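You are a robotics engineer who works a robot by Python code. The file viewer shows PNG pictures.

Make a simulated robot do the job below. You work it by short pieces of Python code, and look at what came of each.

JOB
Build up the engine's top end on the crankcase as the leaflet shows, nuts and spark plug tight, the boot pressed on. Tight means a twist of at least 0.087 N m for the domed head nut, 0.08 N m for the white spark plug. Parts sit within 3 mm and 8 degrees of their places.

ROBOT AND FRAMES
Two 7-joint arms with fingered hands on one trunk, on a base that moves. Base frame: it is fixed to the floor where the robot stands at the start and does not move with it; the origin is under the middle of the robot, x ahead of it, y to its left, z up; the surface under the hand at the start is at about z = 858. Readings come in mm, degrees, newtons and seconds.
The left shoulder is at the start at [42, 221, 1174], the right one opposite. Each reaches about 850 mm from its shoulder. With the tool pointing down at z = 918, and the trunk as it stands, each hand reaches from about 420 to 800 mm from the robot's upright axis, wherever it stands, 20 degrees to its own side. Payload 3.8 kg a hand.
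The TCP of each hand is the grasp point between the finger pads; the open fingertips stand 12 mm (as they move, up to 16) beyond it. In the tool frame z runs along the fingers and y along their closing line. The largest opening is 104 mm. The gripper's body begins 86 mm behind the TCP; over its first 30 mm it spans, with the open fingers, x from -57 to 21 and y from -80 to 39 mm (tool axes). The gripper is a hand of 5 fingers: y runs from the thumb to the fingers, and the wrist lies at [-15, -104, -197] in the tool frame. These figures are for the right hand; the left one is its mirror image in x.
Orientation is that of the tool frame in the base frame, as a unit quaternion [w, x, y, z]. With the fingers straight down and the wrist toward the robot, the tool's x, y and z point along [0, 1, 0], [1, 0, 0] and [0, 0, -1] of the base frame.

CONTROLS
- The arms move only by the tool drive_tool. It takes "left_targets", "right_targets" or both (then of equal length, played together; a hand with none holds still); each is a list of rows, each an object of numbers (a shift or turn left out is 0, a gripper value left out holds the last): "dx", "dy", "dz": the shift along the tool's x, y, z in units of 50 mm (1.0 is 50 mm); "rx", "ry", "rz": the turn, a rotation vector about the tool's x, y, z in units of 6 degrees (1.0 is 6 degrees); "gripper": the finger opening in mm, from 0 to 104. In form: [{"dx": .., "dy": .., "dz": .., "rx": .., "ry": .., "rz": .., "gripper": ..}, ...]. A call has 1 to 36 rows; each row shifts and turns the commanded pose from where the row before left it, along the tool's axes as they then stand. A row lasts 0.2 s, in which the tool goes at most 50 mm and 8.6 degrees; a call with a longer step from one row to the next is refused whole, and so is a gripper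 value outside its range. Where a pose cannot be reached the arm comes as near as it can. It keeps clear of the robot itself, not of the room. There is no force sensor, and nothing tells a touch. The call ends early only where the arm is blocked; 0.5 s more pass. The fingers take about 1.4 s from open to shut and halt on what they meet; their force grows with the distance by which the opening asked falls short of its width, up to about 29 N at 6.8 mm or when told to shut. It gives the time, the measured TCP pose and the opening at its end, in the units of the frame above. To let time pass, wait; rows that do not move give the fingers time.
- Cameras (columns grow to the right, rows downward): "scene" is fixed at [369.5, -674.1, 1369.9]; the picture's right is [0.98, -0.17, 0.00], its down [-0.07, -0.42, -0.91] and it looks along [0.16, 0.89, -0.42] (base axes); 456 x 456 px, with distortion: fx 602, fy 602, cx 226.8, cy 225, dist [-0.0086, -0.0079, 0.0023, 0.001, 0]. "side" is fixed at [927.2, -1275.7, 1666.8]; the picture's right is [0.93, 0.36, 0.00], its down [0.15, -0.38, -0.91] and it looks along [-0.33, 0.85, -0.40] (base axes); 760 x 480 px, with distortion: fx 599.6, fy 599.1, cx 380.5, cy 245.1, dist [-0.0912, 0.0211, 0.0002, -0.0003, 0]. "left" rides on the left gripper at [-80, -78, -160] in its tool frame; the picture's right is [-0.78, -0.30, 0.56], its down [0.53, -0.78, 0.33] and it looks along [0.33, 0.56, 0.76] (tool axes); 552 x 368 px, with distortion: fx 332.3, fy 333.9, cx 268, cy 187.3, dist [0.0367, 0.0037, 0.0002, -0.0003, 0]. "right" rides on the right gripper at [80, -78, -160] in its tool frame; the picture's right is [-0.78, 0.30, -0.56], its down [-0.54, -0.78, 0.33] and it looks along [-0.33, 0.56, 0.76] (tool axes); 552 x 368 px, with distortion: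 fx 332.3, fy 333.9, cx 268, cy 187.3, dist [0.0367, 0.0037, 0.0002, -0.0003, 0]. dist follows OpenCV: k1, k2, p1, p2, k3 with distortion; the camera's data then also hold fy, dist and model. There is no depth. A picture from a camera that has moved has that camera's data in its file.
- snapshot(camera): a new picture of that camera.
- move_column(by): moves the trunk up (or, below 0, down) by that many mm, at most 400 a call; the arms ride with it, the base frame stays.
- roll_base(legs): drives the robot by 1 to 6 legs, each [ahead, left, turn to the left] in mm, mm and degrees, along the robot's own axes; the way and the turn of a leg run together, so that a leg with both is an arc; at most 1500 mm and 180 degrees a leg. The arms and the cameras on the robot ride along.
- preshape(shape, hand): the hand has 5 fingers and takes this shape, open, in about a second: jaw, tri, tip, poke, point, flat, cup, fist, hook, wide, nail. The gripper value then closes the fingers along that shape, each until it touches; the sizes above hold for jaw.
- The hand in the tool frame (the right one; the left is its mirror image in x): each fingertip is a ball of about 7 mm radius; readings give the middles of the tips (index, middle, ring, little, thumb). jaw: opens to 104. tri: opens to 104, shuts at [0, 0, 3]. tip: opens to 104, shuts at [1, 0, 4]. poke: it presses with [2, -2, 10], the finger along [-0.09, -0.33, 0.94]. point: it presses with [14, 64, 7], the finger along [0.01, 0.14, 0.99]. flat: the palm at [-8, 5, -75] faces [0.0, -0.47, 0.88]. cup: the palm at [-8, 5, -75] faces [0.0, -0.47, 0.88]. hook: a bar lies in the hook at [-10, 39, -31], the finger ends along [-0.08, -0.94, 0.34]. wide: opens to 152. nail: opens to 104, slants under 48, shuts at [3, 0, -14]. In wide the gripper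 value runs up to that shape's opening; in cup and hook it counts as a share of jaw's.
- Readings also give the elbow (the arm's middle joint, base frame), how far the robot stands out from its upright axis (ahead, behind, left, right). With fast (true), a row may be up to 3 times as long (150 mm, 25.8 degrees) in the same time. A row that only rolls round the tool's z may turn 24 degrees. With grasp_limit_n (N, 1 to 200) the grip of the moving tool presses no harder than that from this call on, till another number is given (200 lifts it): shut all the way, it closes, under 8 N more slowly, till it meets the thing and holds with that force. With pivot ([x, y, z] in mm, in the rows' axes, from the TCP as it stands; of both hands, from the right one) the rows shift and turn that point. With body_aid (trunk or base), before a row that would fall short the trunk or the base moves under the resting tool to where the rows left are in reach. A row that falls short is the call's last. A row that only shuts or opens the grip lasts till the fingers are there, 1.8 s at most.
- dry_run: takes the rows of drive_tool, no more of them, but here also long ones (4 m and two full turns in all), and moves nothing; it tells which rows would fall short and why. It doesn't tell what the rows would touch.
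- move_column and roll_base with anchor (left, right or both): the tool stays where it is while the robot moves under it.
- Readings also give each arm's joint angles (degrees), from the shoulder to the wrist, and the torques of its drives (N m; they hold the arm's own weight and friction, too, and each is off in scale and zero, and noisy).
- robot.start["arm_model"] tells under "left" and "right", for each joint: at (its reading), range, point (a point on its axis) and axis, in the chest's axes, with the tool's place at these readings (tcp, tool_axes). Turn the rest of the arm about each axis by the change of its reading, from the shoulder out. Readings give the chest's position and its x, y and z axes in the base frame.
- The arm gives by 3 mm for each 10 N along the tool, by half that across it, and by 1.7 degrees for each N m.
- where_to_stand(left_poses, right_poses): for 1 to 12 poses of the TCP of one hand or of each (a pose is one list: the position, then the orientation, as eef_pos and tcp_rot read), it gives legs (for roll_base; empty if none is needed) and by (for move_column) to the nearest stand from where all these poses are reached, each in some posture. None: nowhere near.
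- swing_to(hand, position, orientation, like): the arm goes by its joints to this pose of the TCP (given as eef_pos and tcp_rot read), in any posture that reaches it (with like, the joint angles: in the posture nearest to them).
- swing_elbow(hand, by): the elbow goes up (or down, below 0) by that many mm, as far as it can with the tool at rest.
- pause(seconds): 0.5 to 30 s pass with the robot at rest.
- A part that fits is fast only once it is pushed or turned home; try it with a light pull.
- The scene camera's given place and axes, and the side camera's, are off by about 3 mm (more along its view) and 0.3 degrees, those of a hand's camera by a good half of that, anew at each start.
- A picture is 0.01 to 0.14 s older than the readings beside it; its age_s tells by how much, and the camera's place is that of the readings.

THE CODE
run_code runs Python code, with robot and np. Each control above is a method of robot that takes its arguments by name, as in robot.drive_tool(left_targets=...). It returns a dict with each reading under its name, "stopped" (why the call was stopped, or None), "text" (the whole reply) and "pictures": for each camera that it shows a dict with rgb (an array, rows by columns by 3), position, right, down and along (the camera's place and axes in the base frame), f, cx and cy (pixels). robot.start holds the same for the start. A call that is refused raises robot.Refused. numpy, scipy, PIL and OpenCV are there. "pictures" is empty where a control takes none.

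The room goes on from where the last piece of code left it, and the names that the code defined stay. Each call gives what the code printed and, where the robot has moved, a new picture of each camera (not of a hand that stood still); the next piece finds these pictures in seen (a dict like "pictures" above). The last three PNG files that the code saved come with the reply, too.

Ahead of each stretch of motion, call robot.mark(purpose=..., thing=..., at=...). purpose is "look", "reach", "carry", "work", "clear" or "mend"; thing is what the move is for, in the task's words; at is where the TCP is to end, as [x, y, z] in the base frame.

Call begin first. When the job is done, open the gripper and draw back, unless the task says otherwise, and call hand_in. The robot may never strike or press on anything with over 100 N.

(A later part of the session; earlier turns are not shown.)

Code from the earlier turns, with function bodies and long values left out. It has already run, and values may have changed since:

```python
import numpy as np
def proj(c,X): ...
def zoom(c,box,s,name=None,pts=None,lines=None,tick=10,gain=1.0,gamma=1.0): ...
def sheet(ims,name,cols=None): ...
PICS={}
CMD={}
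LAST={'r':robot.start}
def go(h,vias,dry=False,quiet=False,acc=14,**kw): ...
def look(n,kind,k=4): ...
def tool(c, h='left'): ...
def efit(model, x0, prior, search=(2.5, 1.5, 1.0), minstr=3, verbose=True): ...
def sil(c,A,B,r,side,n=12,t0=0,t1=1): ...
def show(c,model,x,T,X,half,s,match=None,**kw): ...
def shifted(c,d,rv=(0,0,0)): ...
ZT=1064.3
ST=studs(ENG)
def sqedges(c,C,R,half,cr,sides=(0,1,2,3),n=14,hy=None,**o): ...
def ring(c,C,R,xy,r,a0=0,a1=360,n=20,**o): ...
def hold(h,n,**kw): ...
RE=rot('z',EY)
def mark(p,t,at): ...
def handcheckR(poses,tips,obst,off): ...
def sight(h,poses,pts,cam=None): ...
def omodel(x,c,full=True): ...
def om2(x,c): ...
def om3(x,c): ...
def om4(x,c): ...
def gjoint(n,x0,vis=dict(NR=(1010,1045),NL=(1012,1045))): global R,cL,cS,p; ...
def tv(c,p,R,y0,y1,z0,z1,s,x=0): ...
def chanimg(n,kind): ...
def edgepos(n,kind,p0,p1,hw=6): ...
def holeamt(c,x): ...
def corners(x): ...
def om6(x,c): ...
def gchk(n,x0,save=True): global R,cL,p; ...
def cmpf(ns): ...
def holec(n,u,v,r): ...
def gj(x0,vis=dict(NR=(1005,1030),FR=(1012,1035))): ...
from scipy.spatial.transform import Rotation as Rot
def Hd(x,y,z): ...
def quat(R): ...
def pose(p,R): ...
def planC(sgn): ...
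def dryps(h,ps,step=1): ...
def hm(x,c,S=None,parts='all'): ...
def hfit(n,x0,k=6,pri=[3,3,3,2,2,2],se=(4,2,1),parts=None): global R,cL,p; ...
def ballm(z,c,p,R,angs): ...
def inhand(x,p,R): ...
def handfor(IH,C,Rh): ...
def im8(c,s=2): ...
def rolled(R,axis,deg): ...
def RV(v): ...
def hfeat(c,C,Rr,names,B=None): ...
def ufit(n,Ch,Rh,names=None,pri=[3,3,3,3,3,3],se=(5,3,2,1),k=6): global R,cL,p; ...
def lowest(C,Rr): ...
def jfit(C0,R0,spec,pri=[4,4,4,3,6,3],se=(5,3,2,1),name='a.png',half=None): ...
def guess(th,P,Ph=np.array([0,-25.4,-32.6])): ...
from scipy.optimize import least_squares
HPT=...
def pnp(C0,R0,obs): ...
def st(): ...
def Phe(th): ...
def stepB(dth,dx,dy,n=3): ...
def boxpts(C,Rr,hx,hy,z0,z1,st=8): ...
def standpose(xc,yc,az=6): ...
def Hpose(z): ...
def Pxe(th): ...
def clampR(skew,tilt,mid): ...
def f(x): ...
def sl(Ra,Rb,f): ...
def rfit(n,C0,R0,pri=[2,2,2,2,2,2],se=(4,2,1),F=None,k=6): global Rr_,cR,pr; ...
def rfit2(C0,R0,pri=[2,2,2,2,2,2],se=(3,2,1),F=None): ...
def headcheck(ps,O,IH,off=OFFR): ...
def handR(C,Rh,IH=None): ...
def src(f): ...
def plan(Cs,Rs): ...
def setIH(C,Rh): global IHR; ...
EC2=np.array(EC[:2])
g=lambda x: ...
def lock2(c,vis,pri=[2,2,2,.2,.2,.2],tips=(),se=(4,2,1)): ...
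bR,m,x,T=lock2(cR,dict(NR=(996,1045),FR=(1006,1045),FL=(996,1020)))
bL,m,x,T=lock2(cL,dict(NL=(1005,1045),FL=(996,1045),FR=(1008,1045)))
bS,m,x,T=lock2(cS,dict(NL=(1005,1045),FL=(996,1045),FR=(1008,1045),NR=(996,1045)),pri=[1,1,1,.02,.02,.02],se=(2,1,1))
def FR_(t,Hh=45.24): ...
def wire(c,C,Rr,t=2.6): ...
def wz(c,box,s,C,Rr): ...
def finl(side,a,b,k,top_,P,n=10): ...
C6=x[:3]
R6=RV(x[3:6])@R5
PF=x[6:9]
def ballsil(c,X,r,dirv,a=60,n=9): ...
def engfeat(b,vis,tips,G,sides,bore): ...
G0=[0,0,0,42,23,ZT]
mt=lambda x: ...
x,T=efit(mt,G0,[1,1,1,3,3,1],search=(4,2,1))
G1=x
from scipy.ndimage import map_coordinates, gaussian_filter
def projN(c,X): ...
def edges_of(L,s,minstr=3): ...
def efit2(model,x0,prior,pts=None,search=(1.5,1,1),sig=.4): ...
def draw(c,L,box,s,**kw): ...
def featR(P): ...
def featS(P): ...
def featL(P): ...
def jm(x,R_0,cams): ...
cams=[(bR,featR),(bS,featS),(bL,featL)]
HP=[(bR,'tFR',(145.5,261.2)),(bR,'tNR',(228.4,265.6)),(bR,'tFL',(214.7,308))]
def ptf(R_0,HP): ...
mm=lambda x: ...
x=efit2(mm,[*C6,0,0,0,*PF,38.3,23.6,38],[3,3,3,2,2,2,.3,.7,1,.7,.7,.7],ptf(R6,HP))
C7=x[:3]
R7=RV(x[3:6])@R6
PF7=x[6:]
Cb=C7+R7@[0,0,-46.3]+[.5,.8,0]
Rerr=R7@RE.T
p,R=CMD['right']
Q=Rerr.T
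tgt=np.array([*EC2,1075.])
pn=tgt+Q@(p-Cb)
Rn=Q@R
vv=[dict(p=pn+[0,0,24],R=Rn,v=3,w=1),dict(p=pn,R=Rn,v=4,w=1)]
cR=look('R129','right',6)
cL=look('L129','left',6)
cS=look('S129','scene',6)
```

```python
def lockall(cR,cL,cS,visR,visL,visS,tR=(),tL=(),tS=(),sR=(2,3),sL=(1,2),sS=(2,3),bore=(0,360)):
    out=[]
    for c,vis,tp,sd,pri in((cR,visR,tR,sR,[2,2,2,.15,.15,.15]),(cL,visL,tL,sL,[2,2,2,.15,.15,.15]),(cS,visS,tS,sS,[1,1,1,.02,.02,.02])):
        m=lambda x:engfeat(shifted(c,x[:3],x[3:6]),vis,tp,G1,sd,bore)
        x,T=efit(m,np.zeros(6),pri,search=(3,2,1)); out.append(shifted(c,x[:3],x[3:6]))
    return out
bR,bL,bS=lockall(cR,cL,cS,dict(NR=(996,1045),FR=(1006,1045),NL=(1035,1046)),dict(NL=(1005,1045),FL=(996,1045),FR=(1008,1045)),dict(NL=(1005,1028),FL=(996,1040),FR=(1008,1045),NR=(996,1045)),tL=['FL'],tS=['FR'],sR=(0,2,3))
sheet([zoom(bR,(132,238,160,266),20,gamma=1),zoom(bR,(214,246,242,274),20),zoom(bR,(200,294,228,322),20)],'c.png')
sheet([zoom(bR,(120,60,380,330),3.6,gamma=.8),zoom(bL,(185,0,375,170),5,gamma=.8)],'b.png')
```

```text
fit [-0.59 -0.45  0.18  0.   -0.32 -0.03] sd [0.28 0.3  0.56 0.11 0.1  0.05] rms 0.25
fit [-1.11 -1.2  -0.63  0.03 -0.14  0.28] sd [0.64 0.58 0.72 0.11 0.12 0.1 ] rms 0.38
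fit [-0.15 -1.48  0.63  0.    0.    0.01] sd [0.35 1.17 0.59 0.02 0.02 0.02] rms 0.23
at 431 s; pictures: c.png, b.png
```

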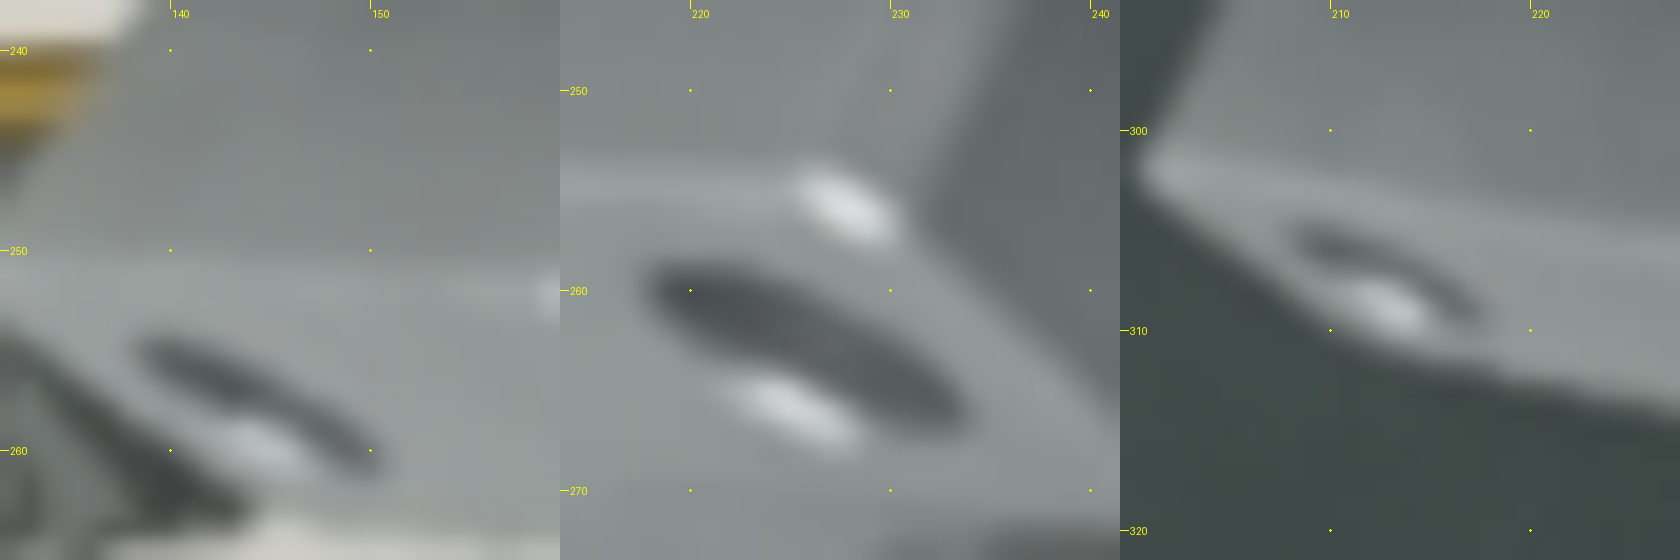

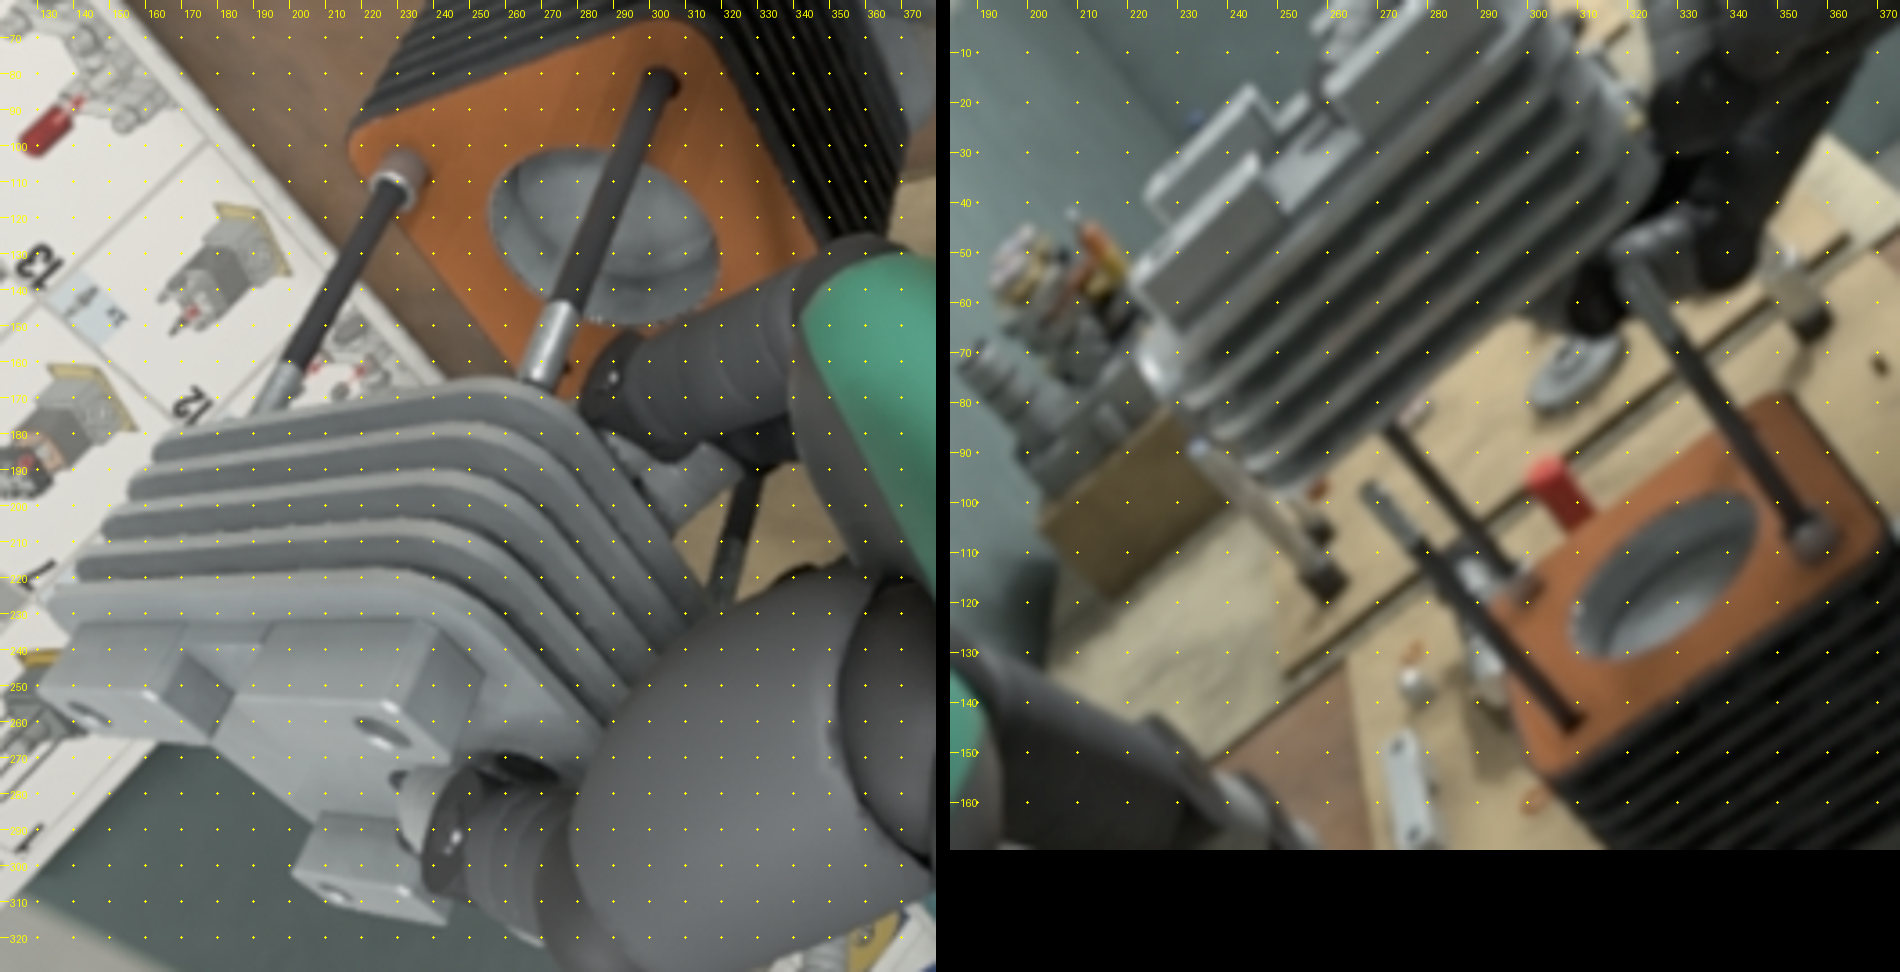

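```python
HP=[(bR,'tFR',(144.4,258.0)),(bR,'tNR',(225.8,263.0)),(bR,'tFL',(212.8,307.4))]
C8,R8=pnp(np.array([*EC2,1121.]),RE,HP+[(bR,(38,-38.3,0),(129.8,250.5)),(bR,(-38,-38.3,0),(228,255.5)),(bR,(38,23.6,0),(200.5,302)),(bS,'tNR',(185.5,140.2)),(bS,'tFR',(225.7,136.6)),(bS,'tFL',(212,124.8)),(bR,(0,-44.7,-45.4),(205,173))])
print(C8,np.degrees(Rot.from_matrix(RE.T@R8).as_rotvec()))
def vert(c,C,Rr,x,y,z0=-2,z1=-10): return (c,C+np.linspace([x,y,z0],[x,y,z1],5)@Rr.T)
def featL(P): return [finl('L',-28,28,k,tp,P[:3]) for k in range(5) for tp in (0,1) if (k,tp) not in((4,1),(0,1),(1,0),(2,0),(3,0))]+[((12,-P[3]),(34,-P[3]),0,6)]
def featS(P): return [finl('R',-28,28,k,0,P[:3]) for k in range(5)]+[((12,P[3]),(34,P[3]),0,6),finl('F',-5,20,4,1,P[:3],6)]
def jm(x,R_0):
    Rr=RV(x[3:6])@R_0; P=x[6:]; C=x[:3]
    L=hfeat(bR,C,Rr,featR(P))+hfeat(bS,C,Rr,featS(P))+hfeat(bL,C,Rr,featL(P))
    L+=[vert(bR,C,Rr,P[5],P[4]),vert(bS,C,Rr,P[5],P[4]),vert(bL,C,Rr,P[5],P[3]),vert(bL,C,Rr,P[6],P[3]),vert(bL,C,Rr,-P[6],P[3]),vert(bR,C,Rr,P[6],-P[4],-2,-7)]
    return L
mm=lambda x:jm(x,R8)
x=efit2(mm,[*C8,0,0,0,*PF7,8.2],[3,3,3,2,2,2,.3,.7,1,.7,.7,.7,.7],ptf(R8,HP),search=(2,1.5,1))
C9=x[:3]; R9=RV(x[3:6])@R8; PF9=x[6:]; print(np.degrees(Rot.from_matrix(RE.T@R9).as_rotvec()), C9+R9@[0,0,-46.3]-[*EC2,0])
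sheet([draw(bR,mm(x),(120,150,330,330),4.5),draw(bS,mm(x),(155,115,245,185),10)],'a.png')
draw(bL,mm(x),(210,0,340,110),9,gamma=.8).save('b.png')
```

```text
pnp res [ 1.  -0.   0.1  0.4  0.9  0.3 -1.2  0.1 -0.3 -0.3 -1.  -0.7 -0.6  0.9  0.2  0.8 -0.4  0.3  0.2  0.8]
[ 474.91  180.61 1120.8 ] [2.01 0.93 0.32]
fit [ 474.54  179.68 1121.31   -0.28   -0.25   -0.41    2.52   45.07   45.73   38.15   24.86   37.46    8.53] sd [0.11 0.15 0.08 0.11 0.13 0.1  0.09 0.21 0.19 0.49 0.17 0.28 0.16]
 line res [-0.15, -0.22, -0.16, -0.1, 0.04, 0.09, 0.34, 0.27, -0.15, 0.44, -0.12, 0.41, -0.09, -0.17, 0.2, 0.12, 0.25, 0.34, 0.48, 0.38, -0.08, -0.49, 0.2, -0.2, -0.42, -0.72, 0.35, 0.1, -0.2, 0.62, 0.1, -0.18, -0.26, 0.11]
 pts [-1.8  1.5  0.1  3.9 -0.2  1.5]
[ 1.69  0.73 -0.09] [  -0.57    0.58 1075.04]
at 431 s; pictures: a.png, b.png
```

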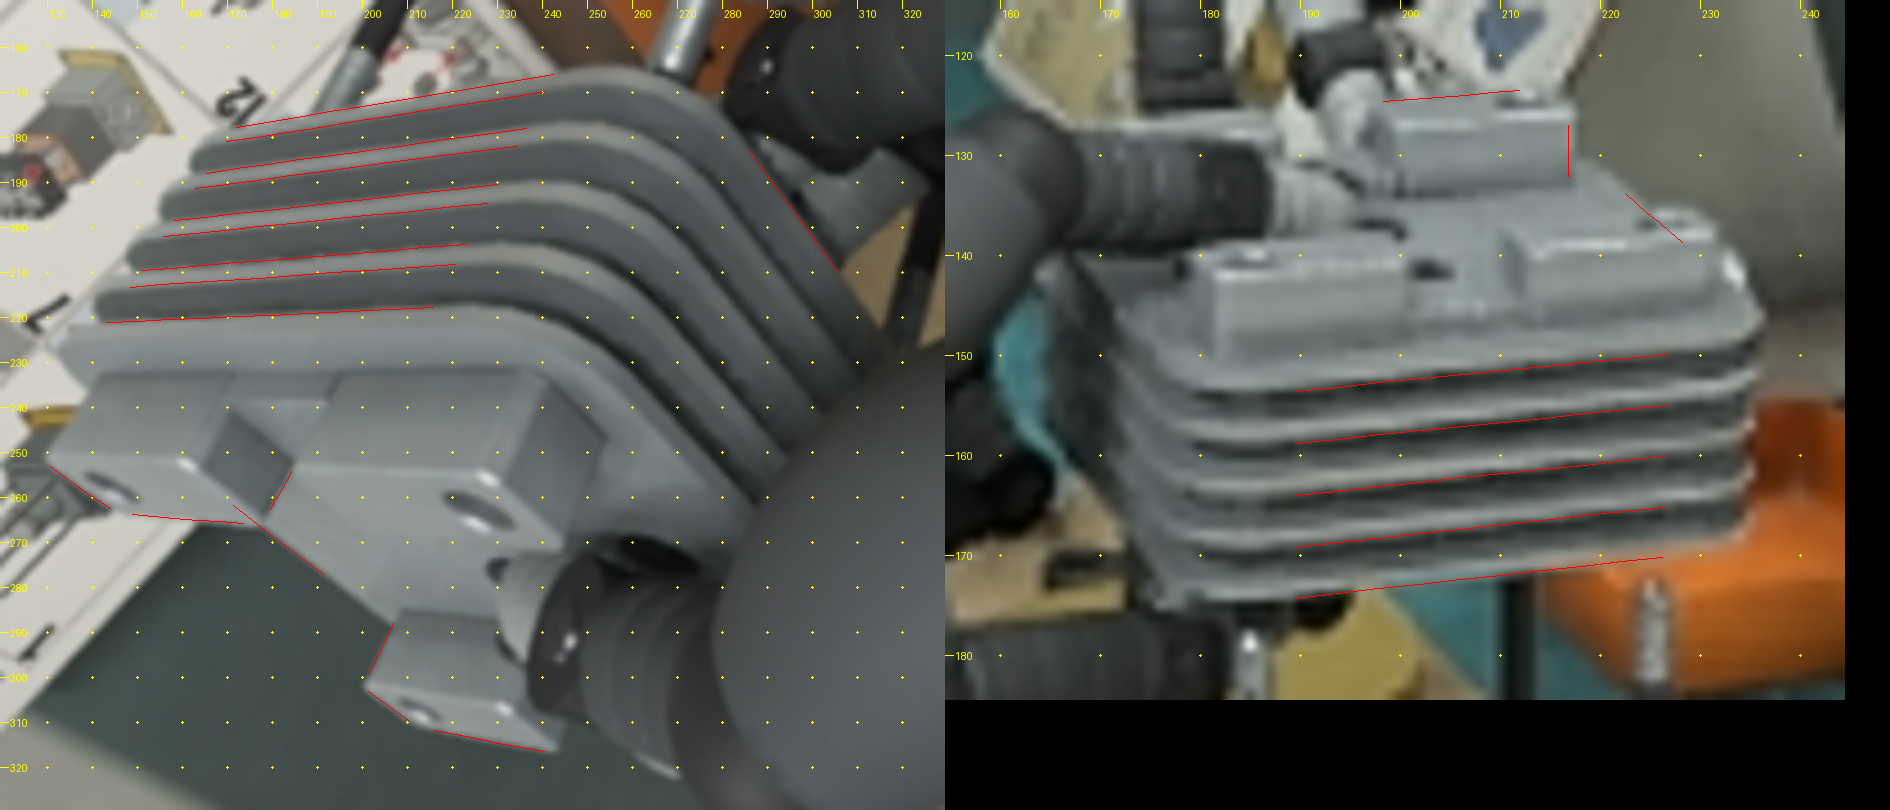

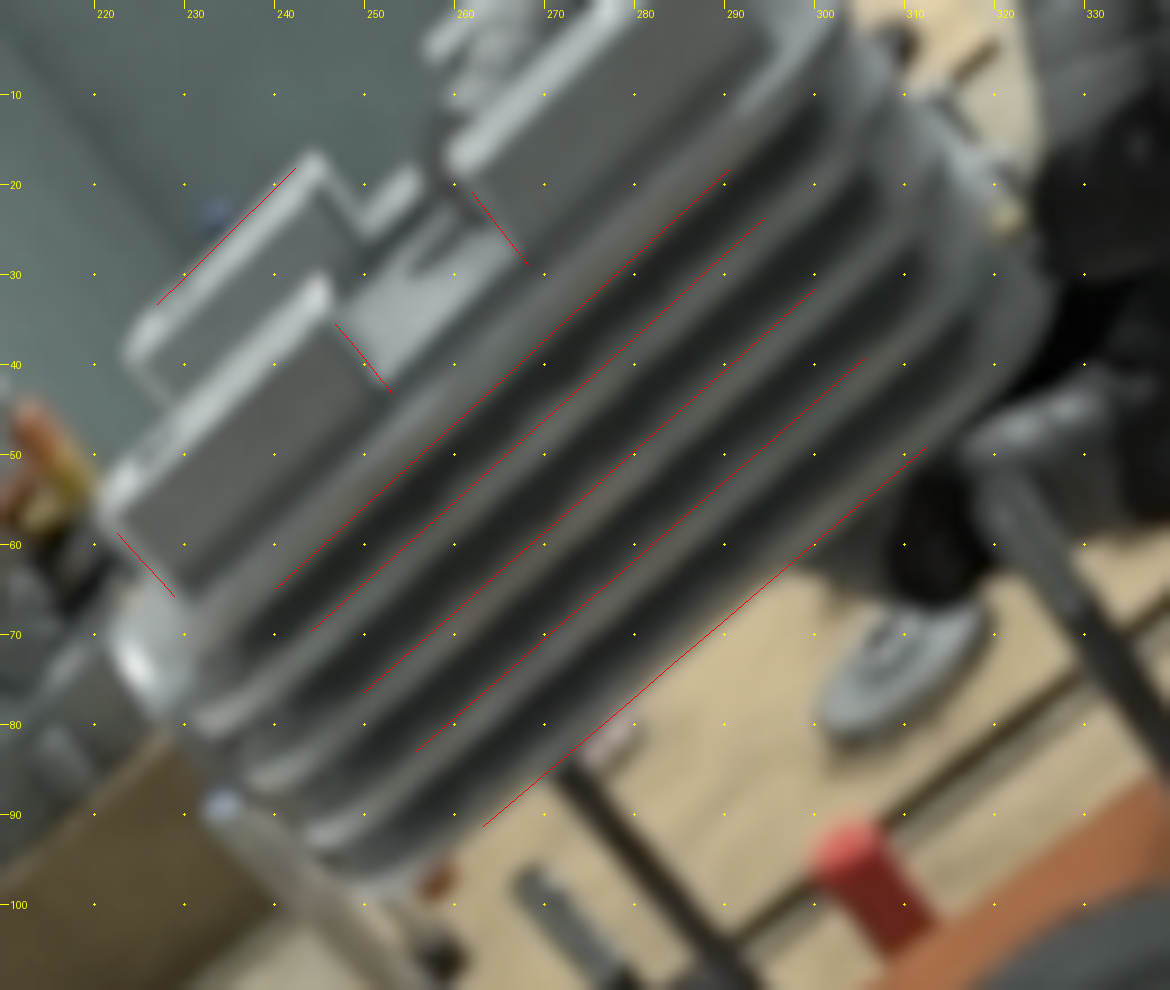

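```python
Cb=C9+R9@[0,0,-46.3]+[.1,.3,0]
Rerr=RE@RV([1.8,.75,.05])@RE.T
p,R=CMD['right']; Q=Rerr.T
tgt=np.array([*EC2,1058.]); pn=tgt+Q@(p-Cb); Rn=Q@R
vv=[dict(p=pn+[0,0,11],R=Rn,v=1.6,w=.6),dict(p=pn,R=Rn,v=1.6,w=1)]
mark('carry','cylinder head',pn)
r=go('right',vv,acc=1.)
cR=look('R130','right',6); cL=look('L130','left',6); cS=look('S130','scene',6)
sheet([zoom(cR,(120,60,380,330),3.6,gamma=.8),zoom(cL,(185,0,375,170),5,gamma=.8)],'a.png')
zoom(cS,(140,105,250,230),8).save('b.png')
```

```text
right t 433.7 cmd [ 460.57  182.   1075.83] read-cmd [-0.57  2.4  -0.33] rot [0.21 0.29 0.33] ypr [-34.87  87.72 112.64] w 23.7 stop None
   q [101.1, 29.7, -93.1, 130.0, -140.4, 71.3, 77.5] tq [13.22, -1.67, 8.64, -1.49, -2.2, -0.33, -0.21] chest [3.7, 106.9, 1178.1]
   tips [[7.6, 22.2, 4.6], [-8.7, 20.8, 4.7], [-25.1, -3.6, -66.5], [-37.7, -5.4, -70.9], [0.8, -21.7, 3.4]]
at 434 s; pictures: scene, right, side, a.png, b.png
```

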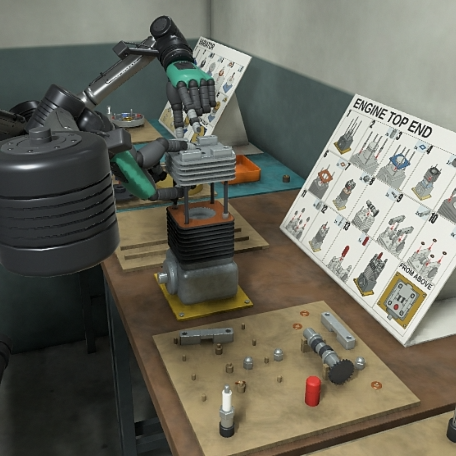

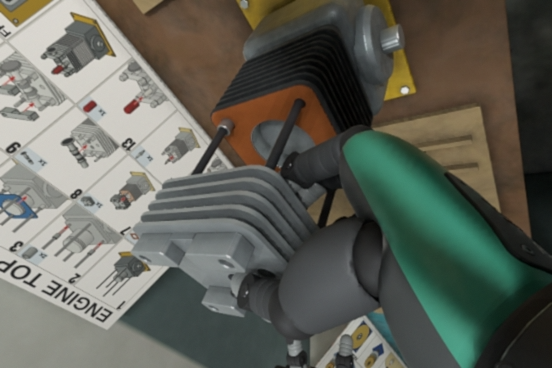

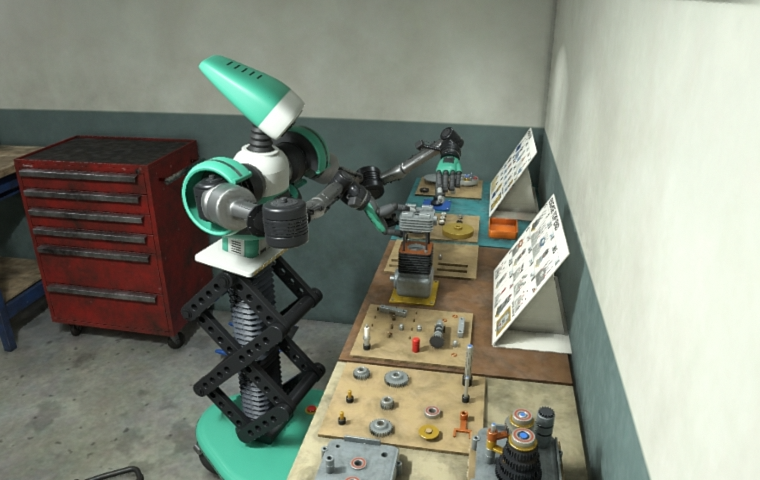

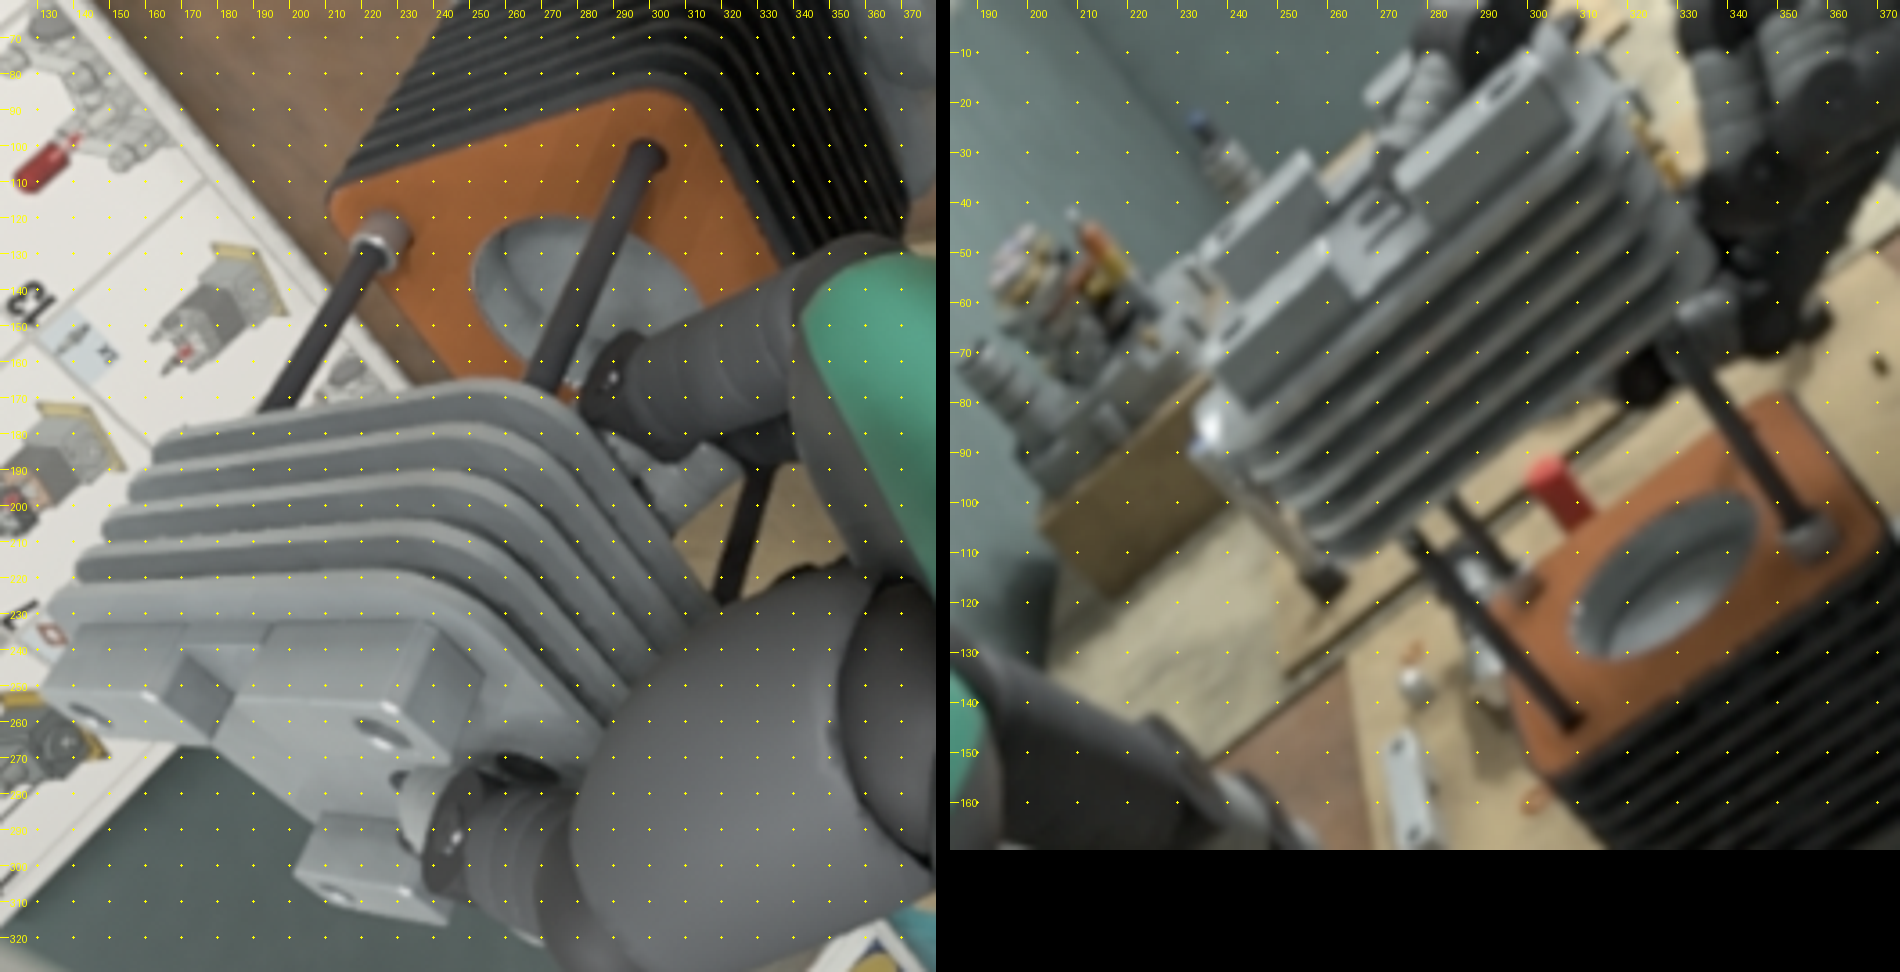

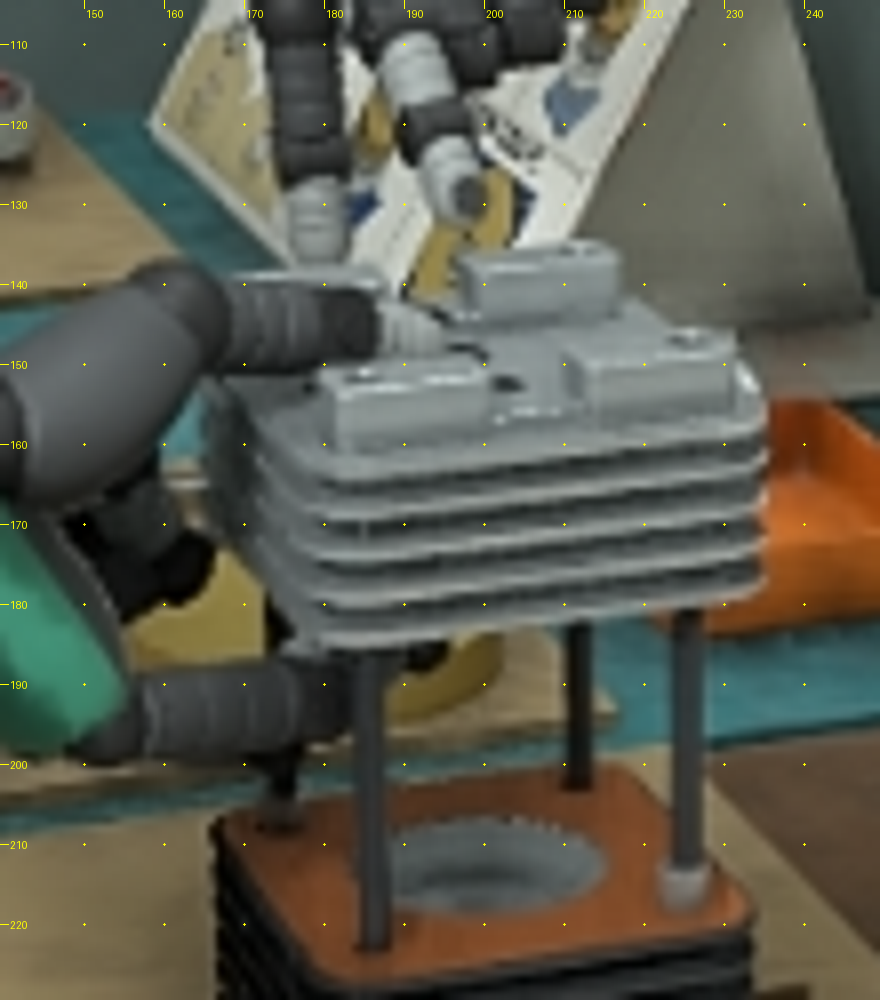

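```python
g_=np.arange(-45,45.1,2.5); TOPC=np.array([[a,b,0] for a in g_ for b in g_]+[[-45,b,z] for b in g_ for z in np.arange(-60,0,2.5)])@RE.T+[*EC2,992.3]
STUDS=np.array([[ST[k][0]+3*np.cos(a),ST[k][1]+3*np.sin(a),z] for k in ST for a in np.linspace(0,6.28,9) for z in np.arange(993,1064,3.)])
DOW=np.array([[ST[k][0]+5*np.cos(a),ST[k][1]+5*np.sin(a),1000.3] for k in('NL','FR') for a in np.linspace(0,6.28,12)])
p,R=CMD['right']; pr,_=tool(PICS['R130'][1],'right'); off=pr-p+[-.6,-.45,.2]; print(off)
tipsC=np.array(LAST['r']['right_fingertips']); t30=tipsC.copy(); t30[[0,1],1]=24.5; t30[4,1]=-24.5
ex=RE[:,0]
for s in range(0,56,5):
    for dz in np.arange(-20,-80,-1.):
        c_=handcheckR([(p-ex*s+[0,0,dz],R,0)],t30,np.r_[TOPC,DOW],off)
        if c_[0]<3: break
    P=(t30[[0,1,4]]@R.T+p+off-ex*s+[0,0,dz]-[*EC2,0])@RE
    print(s,dz,c_[2],handcheckR([(p-ex*s+[0,0,dz],R,0)],t30,STUDS,off)[0],P.round(1).tolist())
```

```text
[-2.62  0.49 -2.38]
0 -20.0 3 3.9 [[-7.8, -1.0, 1029.4], [-13.6, 14.2, 1028.7], [-13.0, 6.5, 1078.0]]
5 -22.0 3 6.4 [[-12.8, -1.0, 1027.4], [-18.6, 14.2, 1026.7], [-18.0, 6.5, 1076.0]]
10 -25.0 4 8.0 [[-17.8, -1.0, 1024.4], [-23.6, 14.2, 1023.7], [-23.0, 6.5, 1073.0]]
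15 -28.0 4 6.8 [[-22.8, -1.0, 1021.4], [-28.6, 14.2, 1020.7], [-28.0, 6.5, 1070.0]]
20 -30.0 4 6.7 [[-27.8, -1.0, 1019.4], [-33.6, 14.2, 1018.7], [-33.0, 6.5, 1068.0]]
25 -33.0 1 8.2 [[-32.8, -1.0, 1016.4], [-38.6, 14.2, 1015.7], [-38.0, 6.5, 1065.0]]
30 -38.0 2 10.8 [[-37.8, -1.0, 1011.4], [-43.6, 14.2, 1010.7], [-43.0, 6.5, 1060.0]]
35 -42.0 2 14.0 [[-42.8, -1.0, 1007.4], [-48.6, 14.2, 1006.7], [-48.0, 6.5, 1056.0]]
40 -46.0 2 17.7 [[-47.8, -1.0, 1003.4], [-53.6, 14.2, 1002.7], [-53.0, 6.5, 1052.0]]
45 -51.0 2 21.9 [[-52.8, -1.0, 998.4], [-58.6, 14.2, 997.7], [-58.0, 6.5, 1047.0]]
50 -79.0 2 28.3 [[-57.8, -1.0, 970.4], [-63.6, 14.2, 969.7], [-63.0, 6.5, 1019.0]]
55 -79.0 2 32.3 [[-62.8, -1.0, 970.4], [-68.6, 14.2, 969.7], [-68.0, 6.5, 1019.0]]
at 434 s; pictures: none, as the robot has not moved
```

```python
pH,RH=CMD['right']; pH=pH.copy(); RH=RH.copy()
W=lambda s,dz:pH-ex*s+[0,0,dz]
mark('carry','cylinder head',W(20,-29))
r=go('right',[dict(p=W(0,-18.5),R=RH,v=2.5)],acc=1.)
cR=look('R131','right',4)
r=go('right',[dict(p=W(2,-19.5),R=RH,g=29,v=1.),dict(p=W(10,-24),R=RH,g=29,v=2),dict(p=W(20,-29),R=RH,g=29,v=2)],acc=1.)
cR2=look('R132','right',4); cS=look('S132','scene',4)
sheet([zoom(cR,(120,60,380,330),3.4,gamma=.8),zoom(cR2,(120,60,380,330),3.4,gamma=.8)],'a.png')
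zoom(cS,(130,125,250,240),8).save('b.png')
```

```text
right t 436.0 cmd [ 460.57  182.   1057.33] read-cmd [-0.57  2.7   0.47] rot [0.33 0.32 0.08] ypr [-33.12  87.81 114.65] w 23.5 stop None
   q [100.0, 29.5, -95.7, 129.7, -143.6, 70.2, 78.9] tq [13.46, -1.31, 8.66, -1.82, -2.27, -0.33, -0.23] chest [3.4, 106.7, 1178.0]
   tips [[9.2, 21.2, 3.5], [-8.7, 20.8, 4.7], [-25.1, -3.6, -66.5], [-37.7, -5.4, -70.9], [-0.2, -20.8, 2.9]]
right t 439.8 cmd [ 440.93  178.26 1046.83] read-cmd [ 3.37  2.44 -1.53] rot [0.25 0.17 0.08] ypr [-32.83  87.64 114.94] w 32.4 stop None
   q [98.4, 29.5, -96.8, 132.9, -146.8, 72.8, 81.4] tq [12.02, -1.76, 7.63, 1.01, -1.53, -0.28, -0.15] chest [3.7, 107.1, 1177.4]
   tips [[8.5, 25.7, 4.2], [-8.7, 24.5, 3.9], [-25.4, -4.9, -65.3], [-36.5, -6.0, -69.8], [-0.2, -20.8, 2.9]]
at 440 s; pictures: scene, right, side, a.png, b.png
```

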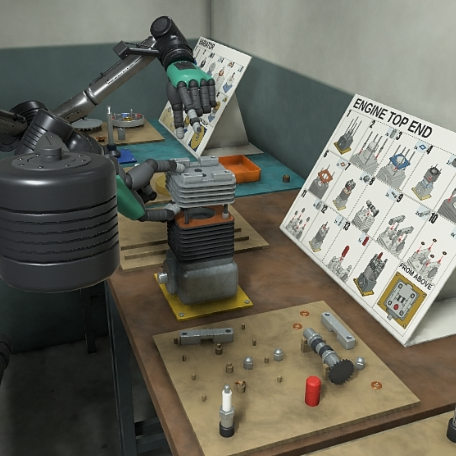

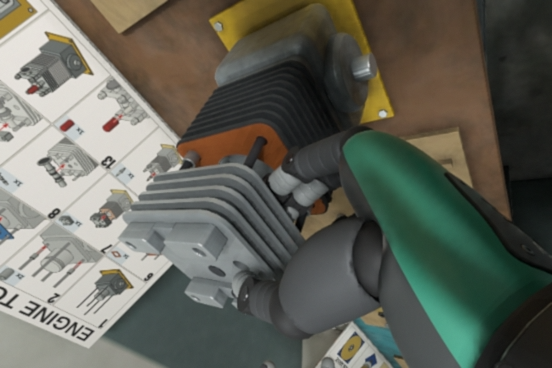

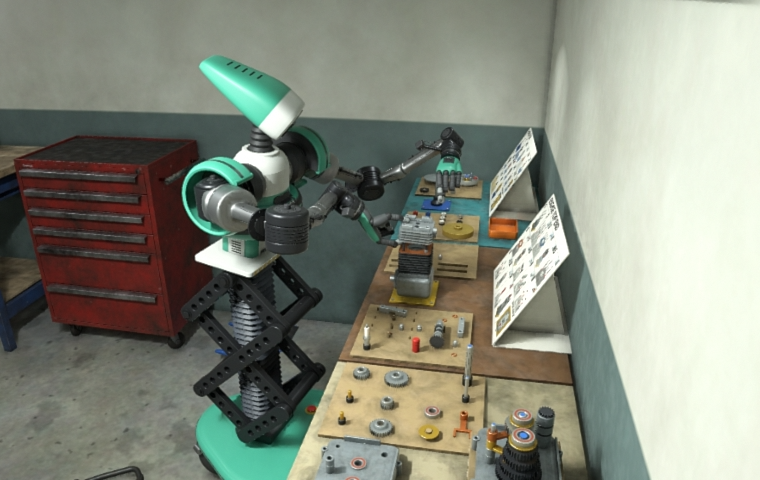

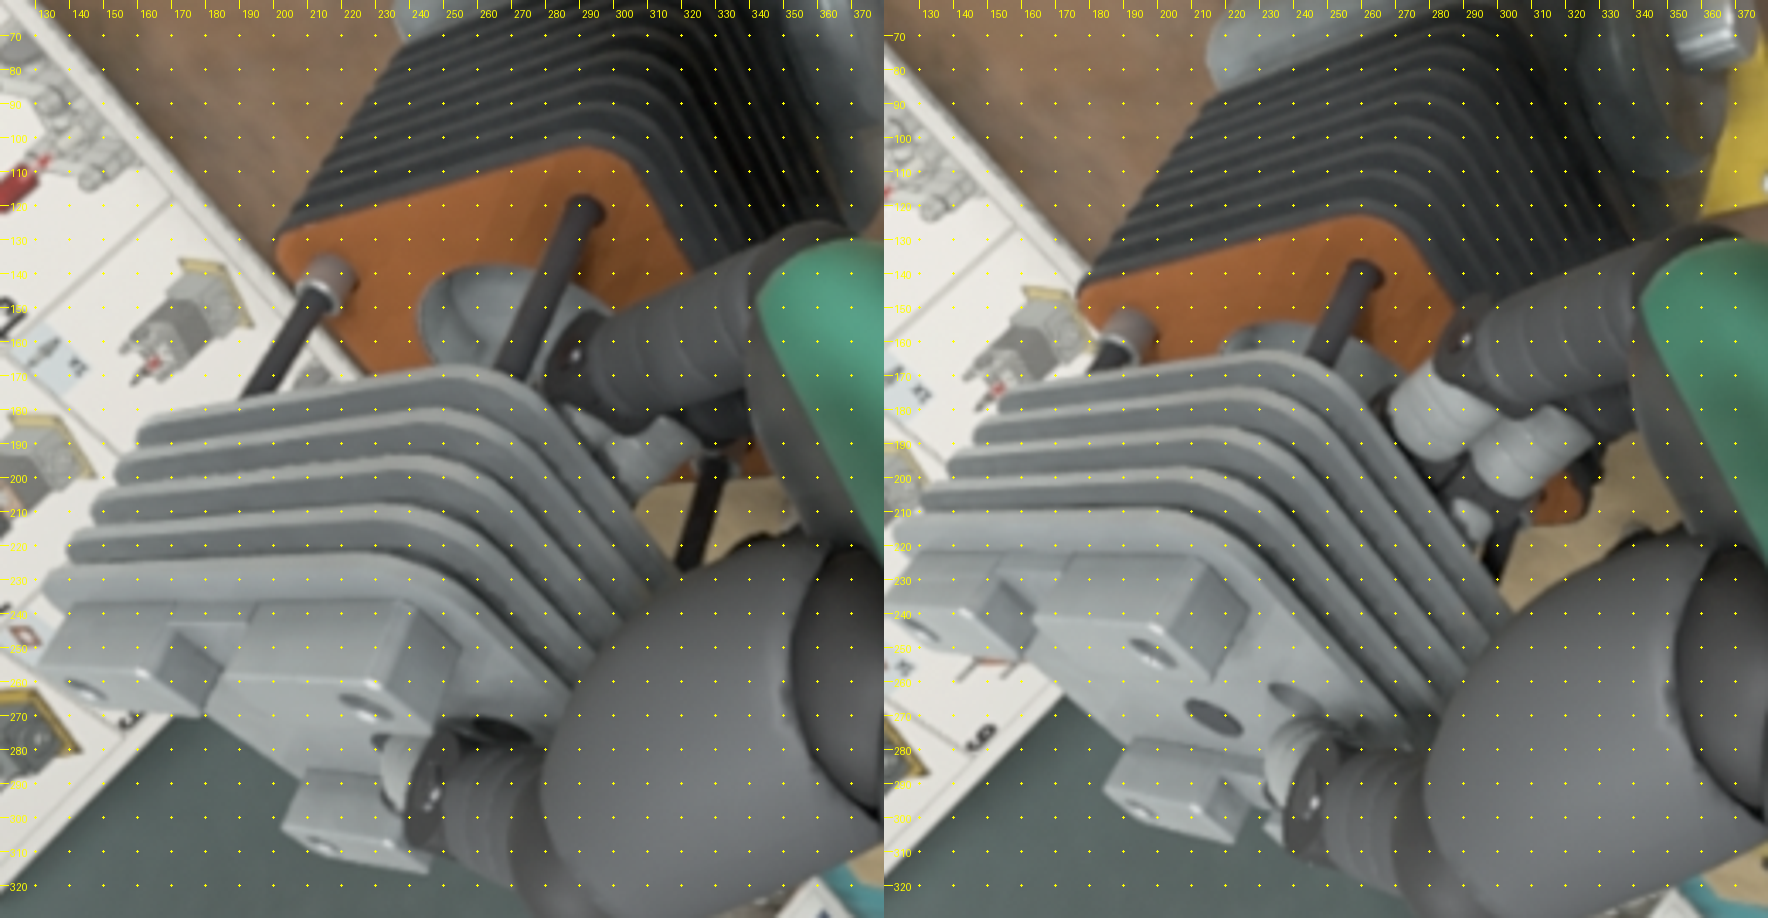

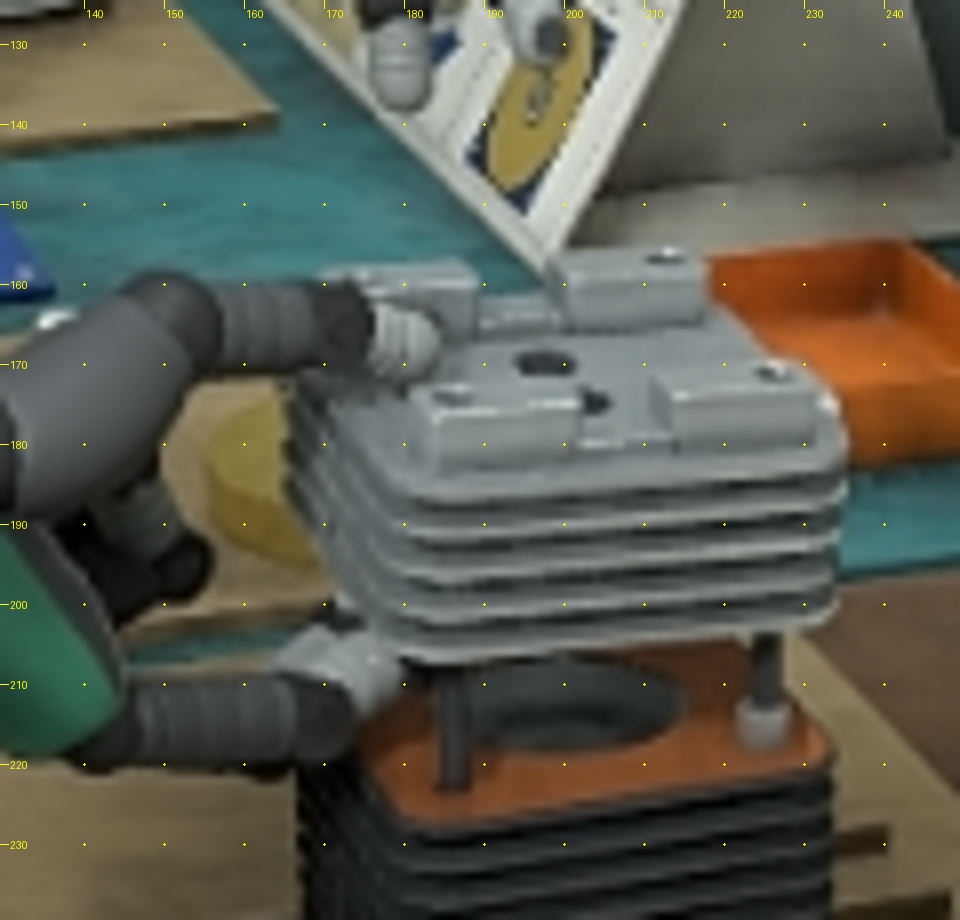

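```python
mark('carry','cylinder head',W(66,-48))
r=go('right',[dict(p=W(29,-32),R=RH,v=2),dict(p=W(34,-36),R=RH,v=1.6),dict(p=W(44,-44),R=RH,v=1.4),dict(p=W(50,-47),R=RH,v=1.2),dict(p=W(56,-48),R=RH,v=1.6),dict(p=W(66,-48),R=RH,v=4)],acc=1.)
cR=look('R133','right',4); cS=look('S133','scene',6); cL=look('L133','left',4)
sheet([zoom(cR,(90,80,330,320),3.8,gamma=.8),zoom(cL,(230,20,400,190),5.2,gamma=.7)],'a.png')
zoom(cS,(130,145,250,250),8).save('b.png')
```

```text
right t 446.7 cmd [ 395.74  169.66 1027.83] read-cmd [-0.14  3.54  0.27] rot [0.21 0.11 0.37] ypr [-32.55  87.56 114.93] w 28.0 stop None
   q [95.2, 29.3, -100.0, 140.4, -153.3, 79.0, 86.7] tq [9.06, -1.92, 4.66, 0.22, -0.87, 0.1, -0.12] chest [2.2, 106.7, 1181.2]
   tips [[9.2, 21.0, 3.9], [-8.4, 21.9, 4.1], [-25.2, -6.8, -55.1], [-35.7, -9.4, -62.2], [0.4, -22.1, 2.4]]
at 447 s; pictures: scene, right, side, a.png, b.png
```

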